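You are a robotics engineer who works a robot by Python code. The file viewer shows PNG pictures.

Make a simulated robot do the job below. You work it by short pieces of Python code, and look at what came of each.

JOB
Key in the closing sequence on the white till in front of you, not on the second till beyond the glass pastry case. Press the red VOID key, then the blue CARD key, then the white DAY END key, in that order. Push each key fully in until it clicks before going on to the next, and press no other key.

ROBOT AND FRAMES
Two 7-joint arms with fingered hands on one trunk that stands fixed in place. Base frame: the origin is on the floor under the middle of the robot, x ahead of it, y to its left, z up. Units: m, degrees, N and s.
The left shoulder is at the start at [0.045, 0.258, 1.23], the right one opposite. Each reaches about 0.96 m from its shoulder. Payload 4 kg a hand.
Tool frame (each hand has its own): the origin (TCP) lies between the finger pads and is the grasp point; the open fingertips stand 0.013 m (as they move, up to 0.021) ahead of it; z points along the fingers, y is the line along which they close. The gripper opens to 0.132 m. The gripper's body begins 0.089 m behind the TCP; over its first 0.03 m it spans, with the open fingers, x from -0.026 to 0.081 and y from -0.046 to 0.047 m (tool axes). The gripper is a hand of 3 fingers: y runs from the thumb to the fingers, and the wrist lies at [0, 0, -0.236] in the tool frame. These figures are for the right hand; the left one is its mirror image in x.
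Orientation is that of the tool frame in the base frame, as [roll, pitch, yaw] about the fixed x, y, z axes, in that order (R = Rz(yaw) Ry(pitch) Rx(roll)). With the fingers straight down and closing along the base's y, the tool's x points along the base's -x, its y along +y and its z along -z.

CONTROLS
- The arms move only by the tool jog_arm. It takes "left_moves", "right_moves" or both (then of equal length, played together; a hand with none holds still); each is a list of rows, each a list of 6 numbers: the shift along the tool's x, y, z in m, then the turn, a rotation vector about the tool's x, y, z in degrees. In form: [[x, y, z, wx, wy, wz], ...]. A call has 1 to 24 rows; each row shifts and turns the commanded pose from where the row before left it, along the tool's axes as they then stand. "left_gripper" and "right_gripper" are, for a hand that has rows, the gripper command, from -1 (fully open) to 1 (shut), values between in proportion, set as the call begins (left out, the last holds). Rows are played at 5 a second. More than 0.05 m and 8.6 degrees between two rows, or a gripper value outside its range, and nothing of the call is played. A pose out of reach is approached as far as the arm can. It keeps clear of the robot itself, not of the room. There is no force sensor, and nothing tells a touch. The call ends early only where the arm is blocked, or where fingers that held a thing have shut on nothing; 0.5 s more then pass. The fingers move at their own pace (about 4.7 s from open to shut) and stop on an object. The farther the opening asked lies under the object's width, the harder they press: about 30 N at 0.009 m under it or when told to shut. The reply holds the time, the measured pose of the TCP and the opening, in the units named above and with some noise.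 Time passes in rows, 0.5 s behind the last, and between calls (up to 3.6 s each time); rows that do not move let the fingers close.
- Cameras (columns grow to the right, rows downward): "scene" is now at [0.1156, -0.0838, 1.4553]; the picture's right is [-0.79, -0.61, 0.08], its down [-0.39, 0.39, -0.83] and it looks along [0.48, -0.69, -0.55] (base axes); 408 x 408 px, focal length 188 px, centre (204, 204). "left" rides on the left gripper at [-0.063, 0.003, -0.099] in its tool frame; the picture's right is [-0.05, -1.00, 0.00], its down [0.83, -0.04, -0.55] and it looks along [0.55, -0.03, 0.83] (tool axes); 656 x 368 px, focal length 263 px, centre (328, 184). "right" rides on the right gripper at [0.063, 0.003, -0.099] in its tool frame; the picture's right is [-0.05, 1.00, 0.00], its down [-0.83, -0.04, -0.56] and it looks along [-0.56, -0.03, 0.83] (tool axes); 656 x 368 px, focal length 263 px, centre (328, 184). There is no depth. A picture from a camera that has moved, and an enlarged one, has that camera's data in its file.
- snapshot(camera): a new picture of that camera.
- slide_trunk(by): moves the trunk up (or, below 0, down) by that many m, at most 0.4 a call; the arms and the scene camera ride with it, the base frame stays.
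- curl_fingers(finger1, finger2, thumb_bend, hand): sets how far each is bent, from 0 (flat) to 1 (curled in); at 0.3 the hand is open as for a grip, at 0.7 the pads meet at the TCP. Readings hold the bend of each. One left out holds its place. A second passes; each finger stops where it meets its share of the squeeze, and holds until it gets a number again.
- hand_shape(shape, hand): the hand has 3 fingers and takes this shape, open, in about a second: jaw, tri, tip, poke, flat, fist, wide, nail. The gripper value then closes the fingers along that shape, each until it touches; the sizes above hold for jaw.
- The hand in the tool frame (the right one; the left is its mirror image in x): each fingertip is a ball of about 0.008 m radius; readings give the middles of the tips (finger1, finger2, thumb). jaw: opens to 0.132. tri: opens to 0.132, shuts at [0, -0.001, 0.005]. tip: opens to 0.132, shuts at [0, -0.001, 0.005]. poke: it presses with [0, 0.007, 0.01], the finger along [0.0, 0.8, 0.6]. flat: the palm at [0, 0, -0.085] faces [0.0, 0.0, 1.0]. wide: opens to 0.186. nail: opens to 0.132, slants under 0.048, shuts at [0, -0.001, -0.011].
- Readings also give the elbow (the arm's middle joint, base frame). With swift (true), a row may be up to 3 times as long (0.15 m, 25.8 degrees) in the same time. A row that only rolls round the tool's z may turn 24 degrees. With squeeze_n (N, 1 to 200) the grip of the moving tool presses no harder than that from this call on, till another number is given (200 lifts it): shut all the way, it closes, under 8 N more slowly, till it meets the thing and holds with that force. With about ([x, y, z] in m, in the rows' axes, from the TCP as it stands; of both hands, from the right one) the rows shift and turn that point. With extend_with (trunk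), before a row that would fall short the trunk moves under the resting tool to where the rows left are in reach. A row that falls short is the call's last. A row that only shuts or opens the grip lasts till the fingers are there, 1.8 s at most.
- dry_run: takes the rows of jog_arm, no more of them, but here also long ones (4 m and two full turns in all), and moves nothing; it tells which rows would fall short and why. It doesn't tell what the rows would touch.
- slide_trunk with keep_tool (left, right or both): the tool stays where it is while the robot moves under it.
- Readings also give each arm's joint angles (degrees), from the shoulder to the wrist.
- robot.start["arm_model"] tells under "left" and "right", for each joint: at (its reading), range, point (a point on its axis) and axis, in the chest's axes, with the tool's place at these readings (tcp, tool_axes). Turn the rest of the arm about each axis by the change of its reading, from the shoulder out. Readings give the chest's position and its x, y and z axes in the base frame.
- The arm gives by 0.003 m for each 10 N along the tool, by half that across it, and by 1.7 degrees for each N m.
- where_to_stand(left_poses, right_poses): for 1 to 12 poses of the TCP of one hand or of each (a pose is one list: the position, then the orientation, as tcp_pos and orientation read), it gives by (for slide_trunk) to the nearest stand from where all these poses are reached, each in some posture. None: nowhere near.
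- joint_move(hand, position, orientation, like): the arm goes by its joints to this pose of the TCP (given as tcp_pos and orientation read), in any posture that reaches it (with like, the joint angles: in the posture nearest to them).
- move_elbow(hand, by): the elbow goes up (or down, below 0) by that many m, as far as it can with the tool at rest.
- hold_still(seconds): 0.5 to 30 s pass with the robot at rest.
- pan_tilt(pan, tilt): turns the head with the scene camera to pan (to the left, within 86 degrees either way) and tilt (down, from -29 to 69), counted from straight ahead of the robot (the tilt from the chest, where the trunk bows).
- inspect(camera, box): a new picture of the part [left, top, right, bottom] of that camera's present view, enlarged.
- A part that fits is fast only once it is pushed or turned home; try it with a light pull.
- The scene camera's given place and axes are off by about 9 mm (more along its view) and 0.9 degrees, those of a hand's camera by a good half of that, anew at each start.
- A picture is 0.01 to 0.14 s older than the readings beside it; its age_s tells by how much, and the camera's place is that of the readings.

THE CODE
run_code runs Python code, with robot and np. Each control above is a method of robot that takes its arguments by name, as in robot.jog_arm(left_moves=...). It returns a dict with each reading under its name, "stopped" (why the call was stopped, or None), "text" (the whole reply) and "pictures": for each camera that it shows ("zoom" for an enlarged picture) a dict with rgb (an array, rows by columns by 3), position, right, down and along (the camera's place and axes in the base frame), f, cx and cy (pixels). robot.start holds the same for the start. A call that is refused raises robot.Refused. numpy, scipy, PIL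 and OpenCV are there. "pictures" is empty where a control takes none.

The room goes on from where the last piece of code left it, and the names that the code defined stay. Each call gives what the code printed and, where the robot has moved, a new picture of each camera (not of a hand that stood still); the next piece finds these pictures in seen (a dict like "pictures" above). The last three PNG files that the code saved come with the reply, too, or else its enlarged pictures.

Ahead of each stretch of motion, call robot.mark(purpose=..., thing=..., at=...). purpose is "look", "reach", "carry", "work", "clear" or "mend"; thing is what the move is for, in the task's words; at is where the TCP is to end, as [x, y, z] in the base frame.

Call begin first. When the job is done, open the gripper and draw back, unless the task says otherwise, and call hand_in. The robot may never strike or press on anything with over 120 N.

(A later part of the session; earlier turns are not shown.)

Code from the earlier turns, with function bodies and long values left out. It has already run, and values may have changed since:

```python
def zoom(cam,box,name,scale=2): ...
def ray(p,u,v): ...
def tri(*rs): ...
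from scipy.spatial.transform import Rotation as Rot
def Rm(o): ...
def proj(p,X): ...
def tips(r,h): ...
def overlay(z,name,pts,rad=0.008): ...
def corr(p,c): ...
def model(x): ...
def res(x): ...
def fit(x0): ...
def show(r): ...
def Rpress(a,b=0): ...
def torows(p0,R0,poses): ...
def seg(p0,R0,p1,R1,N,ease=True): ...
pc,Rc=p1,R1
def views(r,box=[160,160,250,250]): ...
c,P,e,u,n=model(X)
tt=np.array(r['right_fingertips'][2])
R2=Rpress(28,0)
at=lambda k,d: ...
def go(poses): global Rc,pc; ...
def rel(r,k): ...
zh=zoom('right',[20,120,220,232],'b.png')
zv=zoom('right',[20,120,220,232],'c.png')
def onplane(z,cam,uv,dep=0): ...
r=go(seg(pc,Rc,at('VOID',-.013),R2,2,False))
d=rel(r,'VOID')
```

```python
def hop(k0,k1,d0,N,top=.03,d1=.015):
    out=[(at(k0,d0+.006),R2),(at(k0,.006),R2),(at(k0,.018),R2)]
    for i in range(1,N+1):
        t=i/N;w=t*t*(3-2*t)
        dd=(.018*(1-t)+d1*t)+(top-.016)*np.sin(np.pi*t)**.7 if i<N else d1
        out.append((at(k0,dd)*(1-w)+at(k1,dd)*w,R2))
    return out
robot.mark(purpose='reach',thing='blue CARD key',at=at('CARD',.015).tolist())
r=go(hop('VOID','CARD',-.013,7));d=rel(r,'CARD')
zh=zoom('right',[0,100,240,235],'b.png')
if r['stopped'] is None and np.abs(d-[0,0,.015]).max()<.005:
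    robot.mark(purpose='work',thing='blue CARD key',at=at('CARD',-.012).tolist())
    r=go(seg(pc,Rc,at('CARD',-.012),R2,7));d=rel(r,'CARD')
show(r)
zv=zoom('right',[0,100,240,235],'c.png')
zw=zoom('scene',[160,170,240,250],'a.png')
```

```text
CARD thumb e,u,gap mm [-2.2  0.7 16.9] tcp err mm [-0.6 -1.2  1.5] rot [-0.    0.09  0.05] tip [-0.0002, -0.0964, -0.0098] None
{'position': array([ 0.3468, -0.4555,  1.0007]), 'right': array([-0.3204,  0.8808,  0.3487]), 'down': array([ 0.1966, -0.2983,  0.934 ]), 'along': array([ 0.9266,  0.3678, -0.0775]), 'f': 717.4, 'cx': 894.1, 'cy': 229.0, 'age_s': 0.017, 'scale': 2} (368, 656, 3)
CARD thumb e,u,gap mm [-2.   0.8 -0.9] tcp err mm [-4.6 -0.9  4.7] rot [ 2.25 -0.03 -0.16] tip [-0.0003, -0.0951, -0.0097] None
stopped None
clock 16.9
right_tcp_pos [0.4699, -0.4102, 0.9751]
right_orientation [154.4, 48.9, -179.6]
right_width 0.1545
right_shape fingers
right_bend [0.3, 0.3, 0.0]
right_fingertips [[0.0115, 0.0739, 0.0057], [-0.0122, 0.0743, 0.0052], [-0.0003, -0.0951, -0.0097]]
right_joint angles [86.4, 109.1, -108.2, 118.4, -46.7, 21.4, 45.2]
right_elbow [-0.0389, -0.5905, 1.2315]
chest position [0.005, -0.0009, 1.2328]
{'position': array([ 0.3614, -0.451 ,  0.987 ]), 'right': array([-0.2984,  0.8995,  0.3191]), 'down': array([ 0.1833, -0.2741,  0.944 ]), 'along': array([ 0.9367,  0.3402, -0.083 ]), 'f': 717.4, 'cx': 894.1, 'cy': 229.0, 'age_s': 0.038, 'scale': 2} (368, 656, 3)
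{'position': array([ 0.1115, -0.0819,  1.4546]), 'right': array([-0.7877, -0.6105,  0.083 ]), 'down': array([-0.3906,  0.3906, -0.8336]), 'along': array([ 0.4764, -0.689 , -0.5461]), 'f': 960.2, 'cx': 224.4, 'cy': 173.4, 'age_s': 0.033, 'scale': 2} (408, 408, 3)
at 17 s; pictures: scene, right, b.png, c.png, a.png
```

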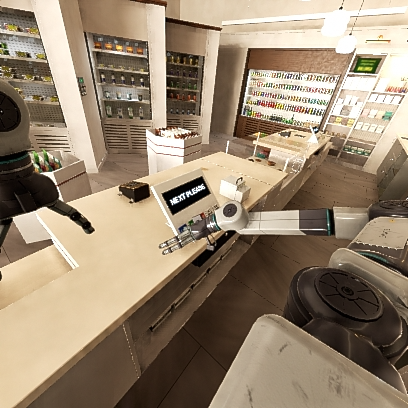

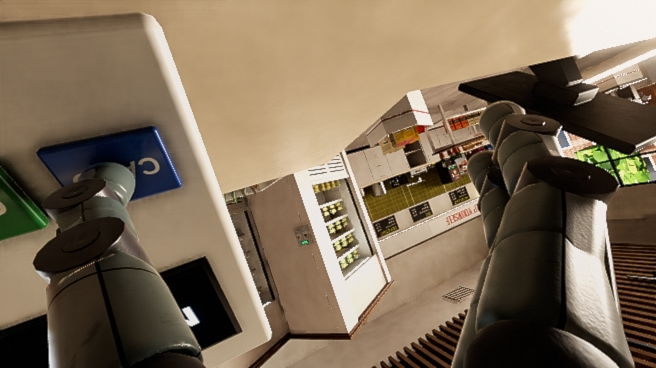

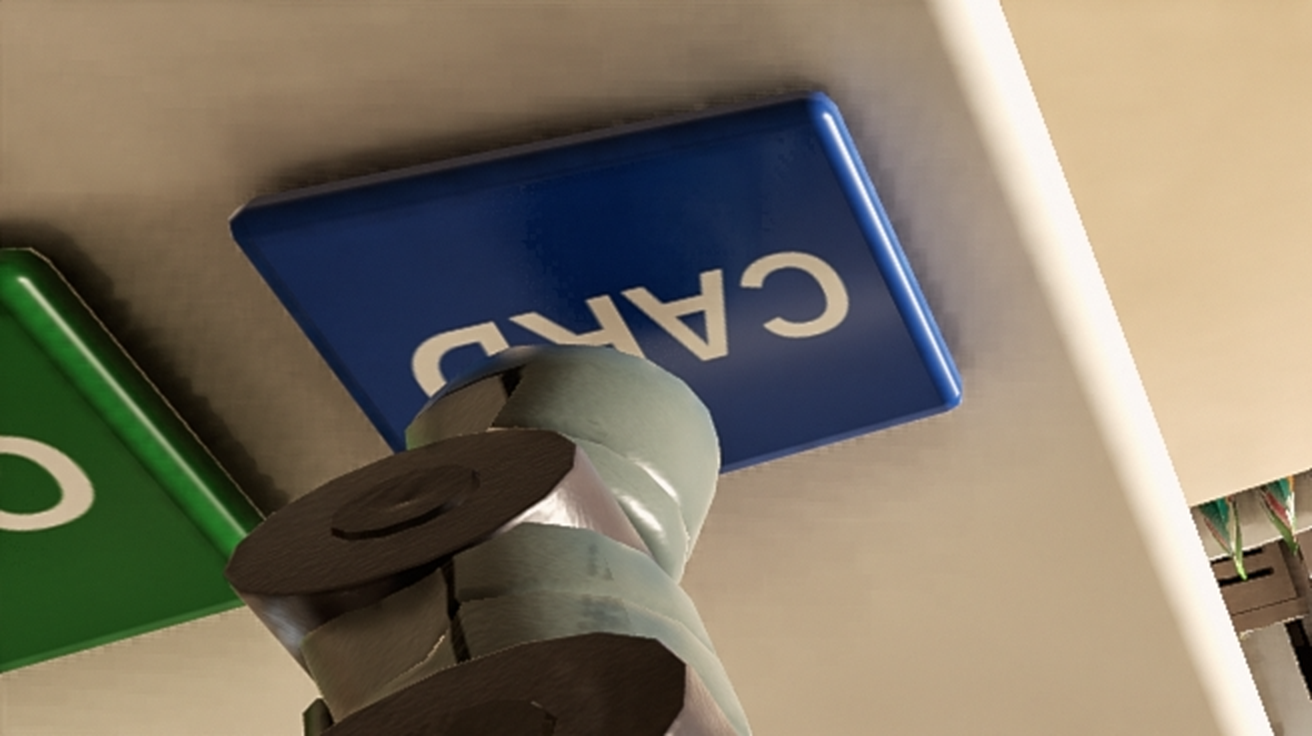

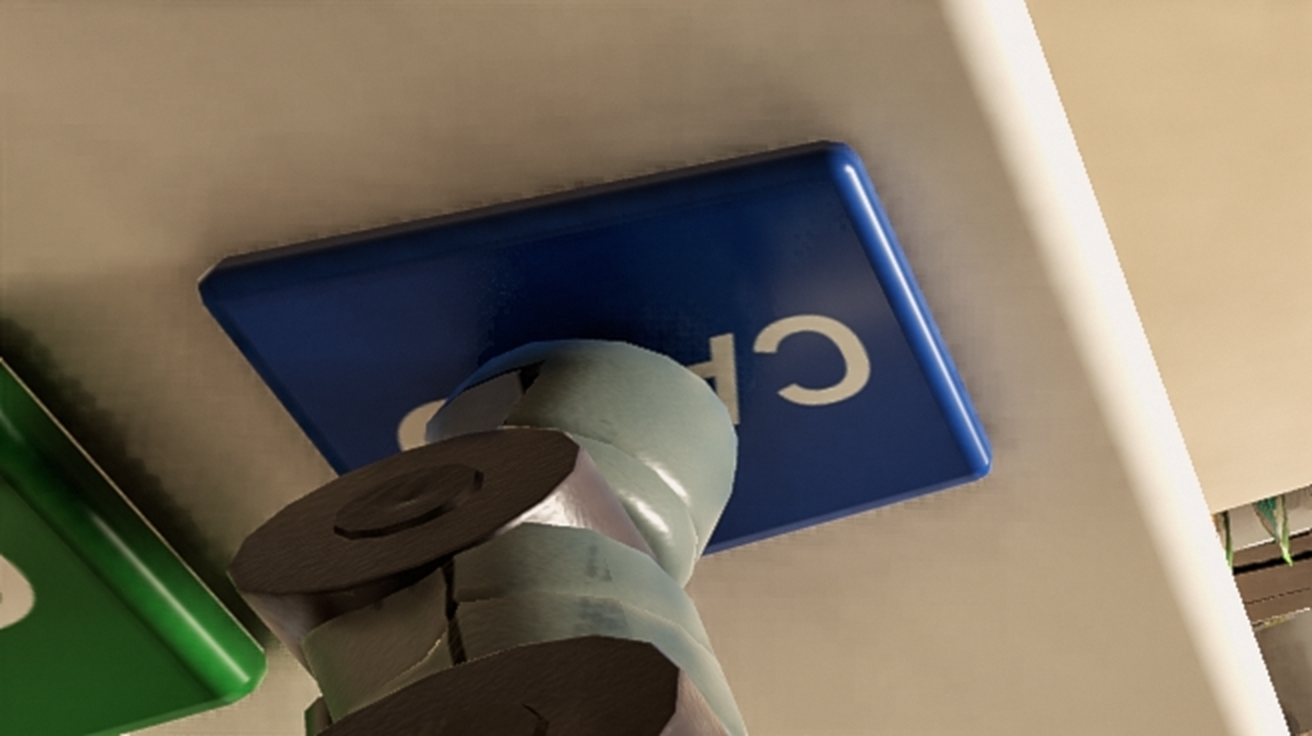

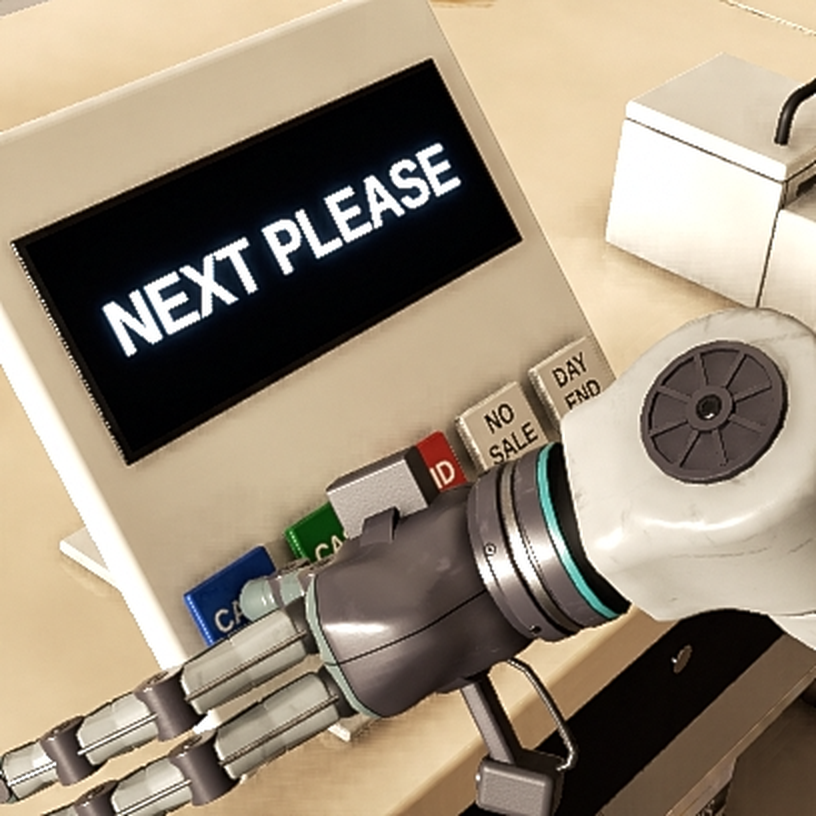

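```python
robot.mark(purpose='reach',thing='white DAY END key',at=at('DAYEND',.015).tolist())
r=go(hop('CARD','DAYEND',-.012,11,top=.036));d=rel(r,'DAYEND')
zh=zoom('right',[0,100,240,235],'b.png')
if r['stopped'] is None and np.abs(d-[0,0,.015]).max()<.005:
    robot.mark(purpose='work',thing='white DAY END key',at=at('DAYEND',-.012).tolist())
    r=go(seg(pc,Rc,at('DAYEND',-.012),R2,7));d=rel(r,'DAYEND')
show(r)
zv=zoom('right',[0,100,240,235],'c.png')
zw=zoom('scene',[160,170,240,250],'a.png')
```

```text
DAYEND thumb e,u,gap mm [-1.8  0.3 14.5] tcp err mm [ 0.4 -1.1  0.3] rot [-0.13  0.06  0.1 ] tip [-0.0002, -0.0966, -0.0091] None
{'position': array([ 0.3479, -0.6797,  1.0016]), 'right': array([-0.3216,  0.8805,  0.3481]), 'down': array([ 0.1964, -0.2976,  0.9343]), 'along': array([ 0.9263,  0.3688, -0.0772]), 'f': 717.4, 'cx': 894.1, 'cy': 229.0, 'age_s': 0.046, 'scale': 2} (368, 656, 3)
DAYEND thumb e,u,gap mm [-1.1  0.7 -1.6] tcp err mm [-4.5 -1.8  5.3] rot [ 2.6  0.  -0. ] tip [0.0001, -0.0939, -0.0074] None
stopped None
clock 21.9
right_tcp_pos [0.4708, -0.6361, 0.9757]
right_orientation [154.6, 48.8, -179.8]
right_width 0.153
right_shape fingers
right_bend [0.3, 0.3, 0.04]
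right_fingertips [[0.0115, 0.0739, 0.0057], [-0.0122, 0.0743, 0.0052], [0.0001, -0.0939, -0.0074]]
right_joint angles [98.2, 106.5, -115.7, 83.3, -26.4, 49.4, 19.3]
right_elbow [-0.0231, -0.5919, 1.2116]
chest position [0.0048, -0.0004, 1.2324]
{'position': array([ 0.3614, -0.6763,  0.9887]), 'right': array([-0.2903,  0.9012,  0.3217]), 'down': array([ 0.1835, -0.2775,  0.9431]), 'along': array([ 0.9392,  0.3328, -0.0849]), 'f': 717.4, 'cx': 894.1, 'cy': 229.0, 'age_s': 0.017, 'scale': 2} (368, 656, 3)
{'position': array([ 0.1111, -0.0816,  1.4546]), 'right': array([-0.7878, -0.6103,  0.083 ]), 'down': array([-0.3903,  0.3905, -0.8338]), 'along': array([ 0.4765, -0.6892, -0.5459]), 'f': 960.2, 'cx': 224.4, 'cy': 173.4, 'age_s': 0.045, 'scale': 2} (408, 408, 3)
at 22 s; pictures: scene, right, b.png, c.png, a.png
```

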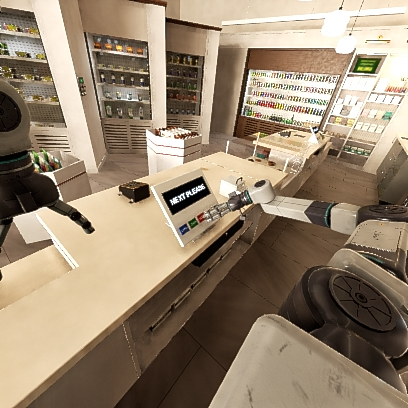

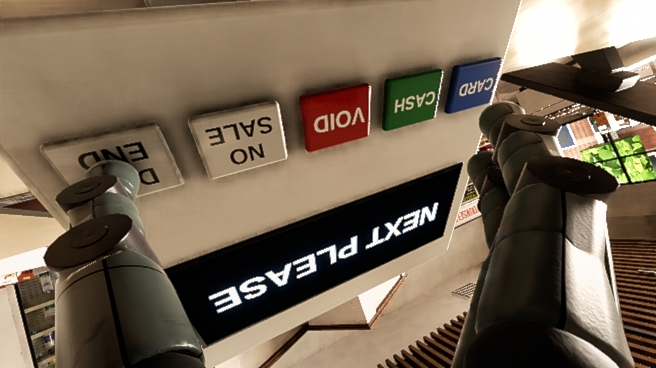

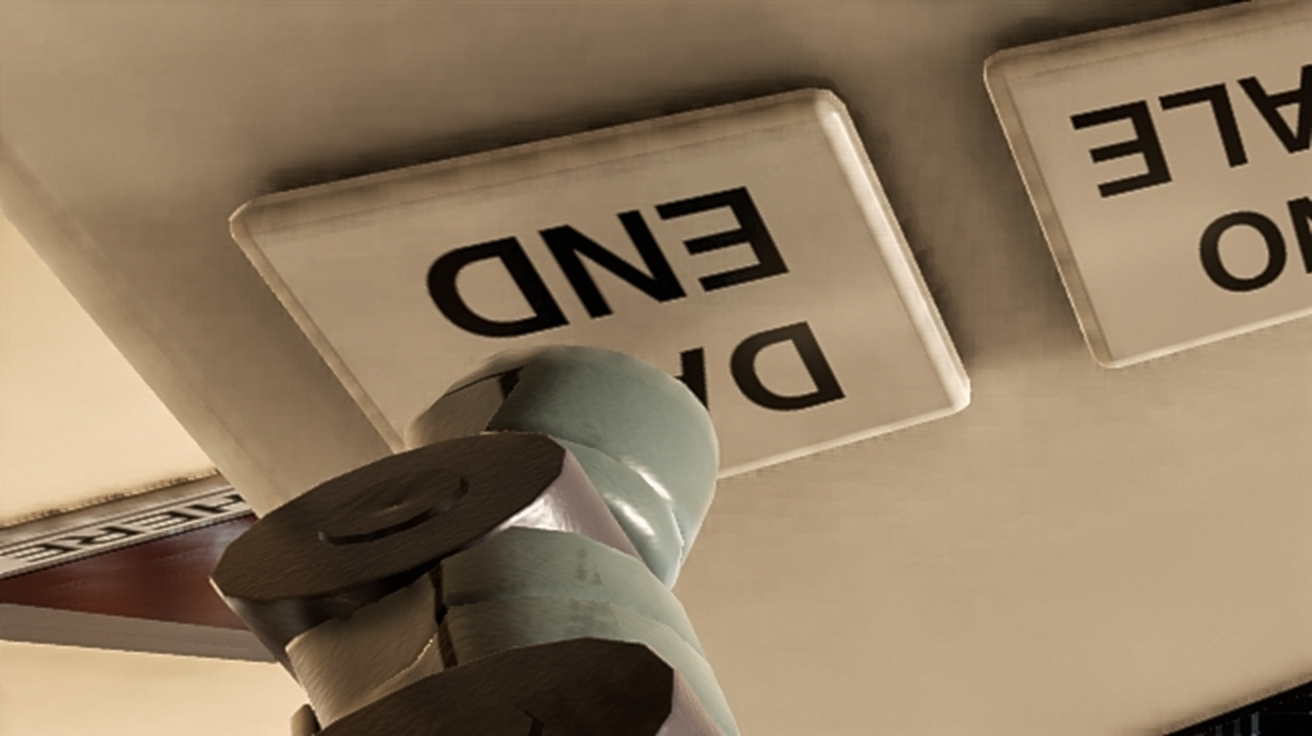

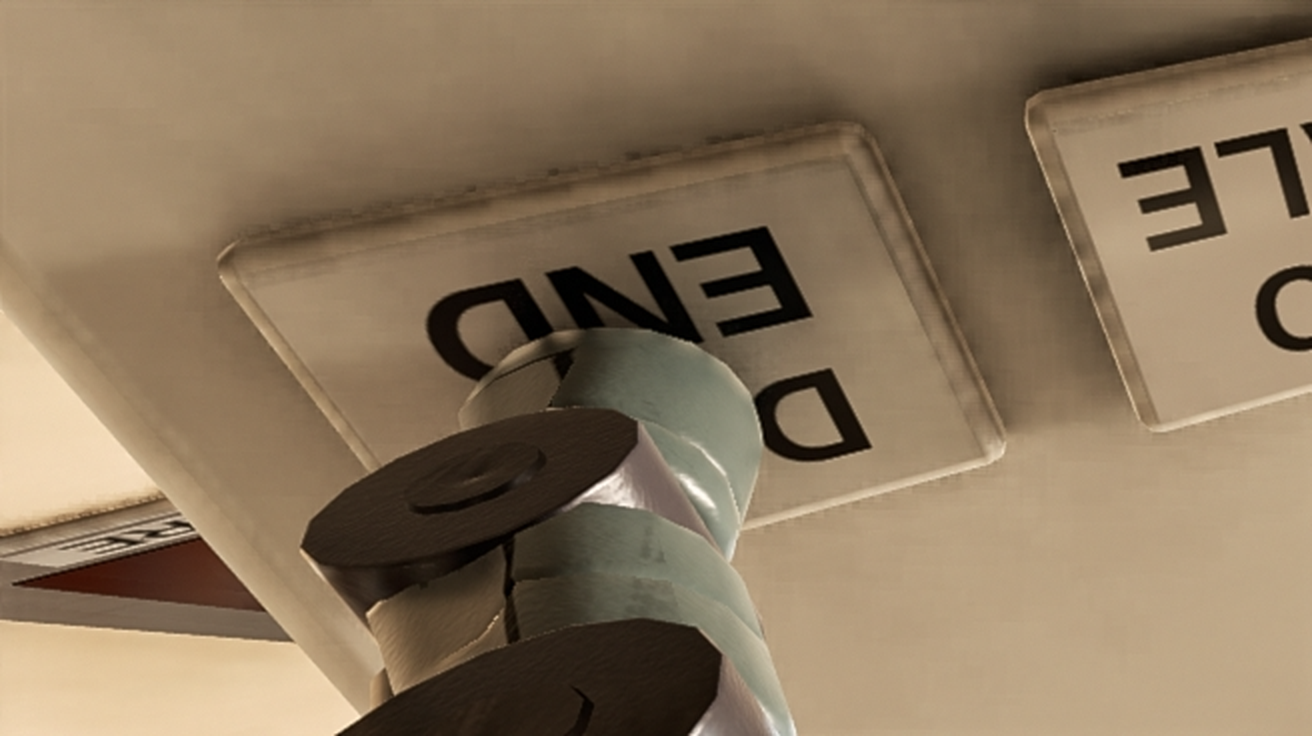

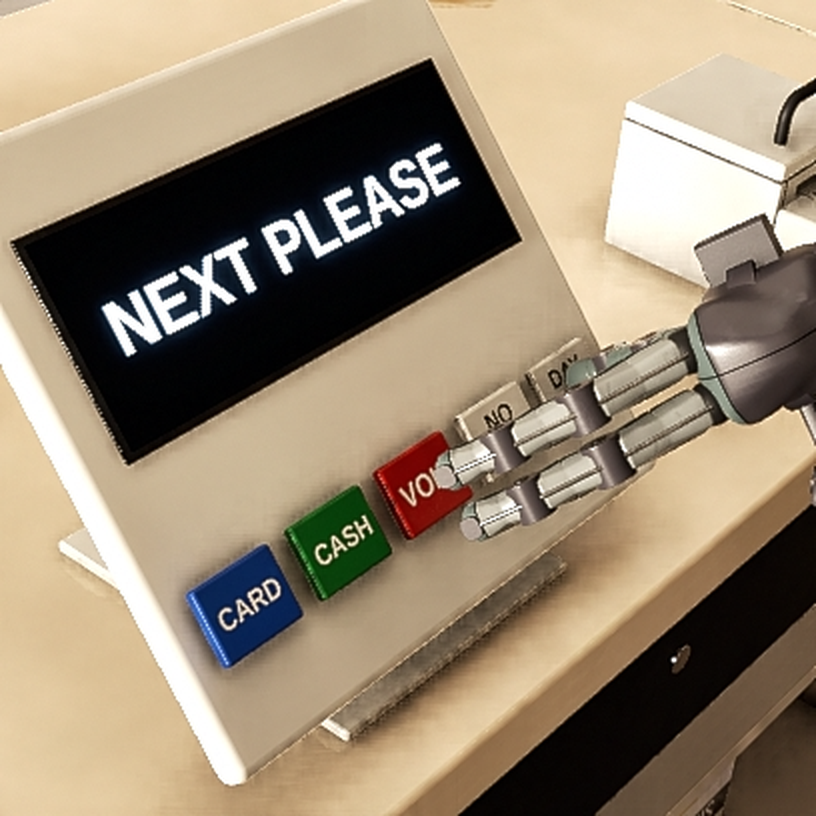

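```python
pe=at('DAYEND',.12)+np.array([0,0,.05])
robot.mark(purpose='clear',thing='white till',at=pe.tolist())
N=10;poses=[]
for i in range(1,N+1):
    t=i/N;w=t*t*(3-2*t)
    poses.append((at('DAYEND',-.012+.132*w)+np.array([0,0,.05])*w**3,R2))
r=go(poses);rel(r,'DAYEND');show(r)
zw=zoom('scene',[145,160,265,280],'a.png')
```

```text
DAYEND thumb e,u,gap mm [ -2.1  37.5 153.6] tcp err mm [-0.4 -1.6  0.6] rot [-0.  0. -0.] tip [0.0002, -0.0963, -0.0091] None
stopped None
clock 24.3
right_tcp_pos [0.3756, -0.6362, 1.108]
right_orientation [152.0, 48.8, -179.8]
right_width 0.1558
right_shape fingers
right_bend [0.3, 0.3, 0.0]
right_fingertips [[0.0115, 0.0739, 0.0057], [-0.0122, 0.0743, 0.0052], [0.0002, -0.0963, -0.0091]]
right_joint angles [95.2, 122.6, -94.2, 92.4, -36.6, 67.3, 32.8]
right_elbow [-0.1124, -0.56, 1.2292]
chest position [0.0089, -0.0033, 1.234]
{'position': array([ 0.1149, -0.0846,  1.4546]), 'right': array([-0.7873, -0.6109,  0.0835]), 'down': array([-0.3925,  0.3921, -0.832 ]), 'along': array([ 0.4755, -0.6878, -0.5484]), 'f': 640.1, 'cx': 200.6, 'cy': 149.6, 'age_s': 0.035, 'scale': 2} (408, 408, 3)
at 24 s; pictures: scene, right, a.png
```

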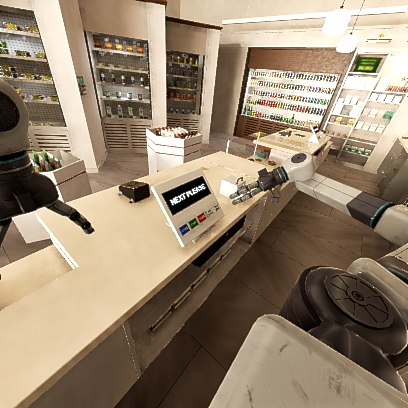

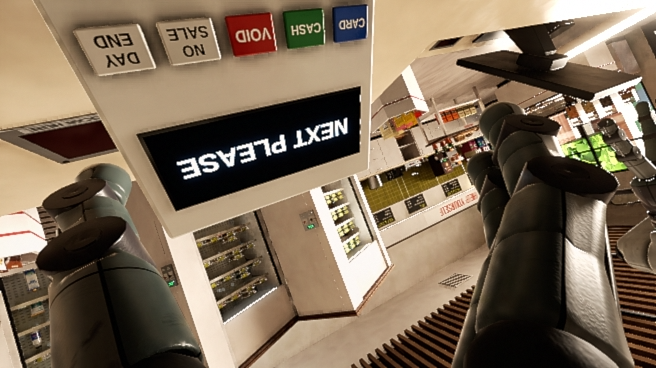

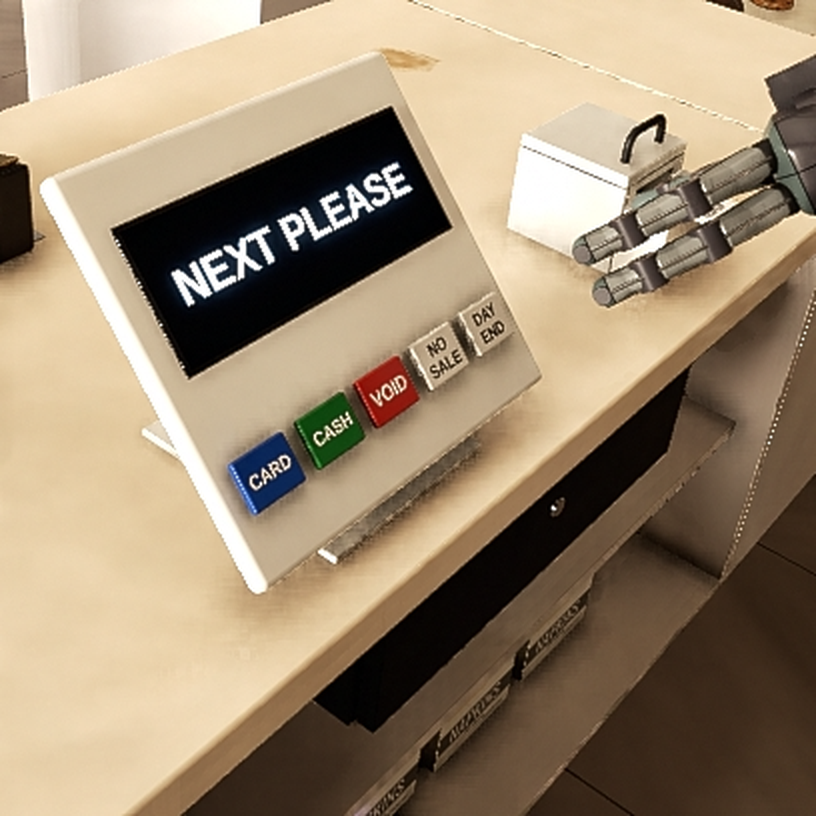

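Request:
hand_in()

```text
Handed in.
```

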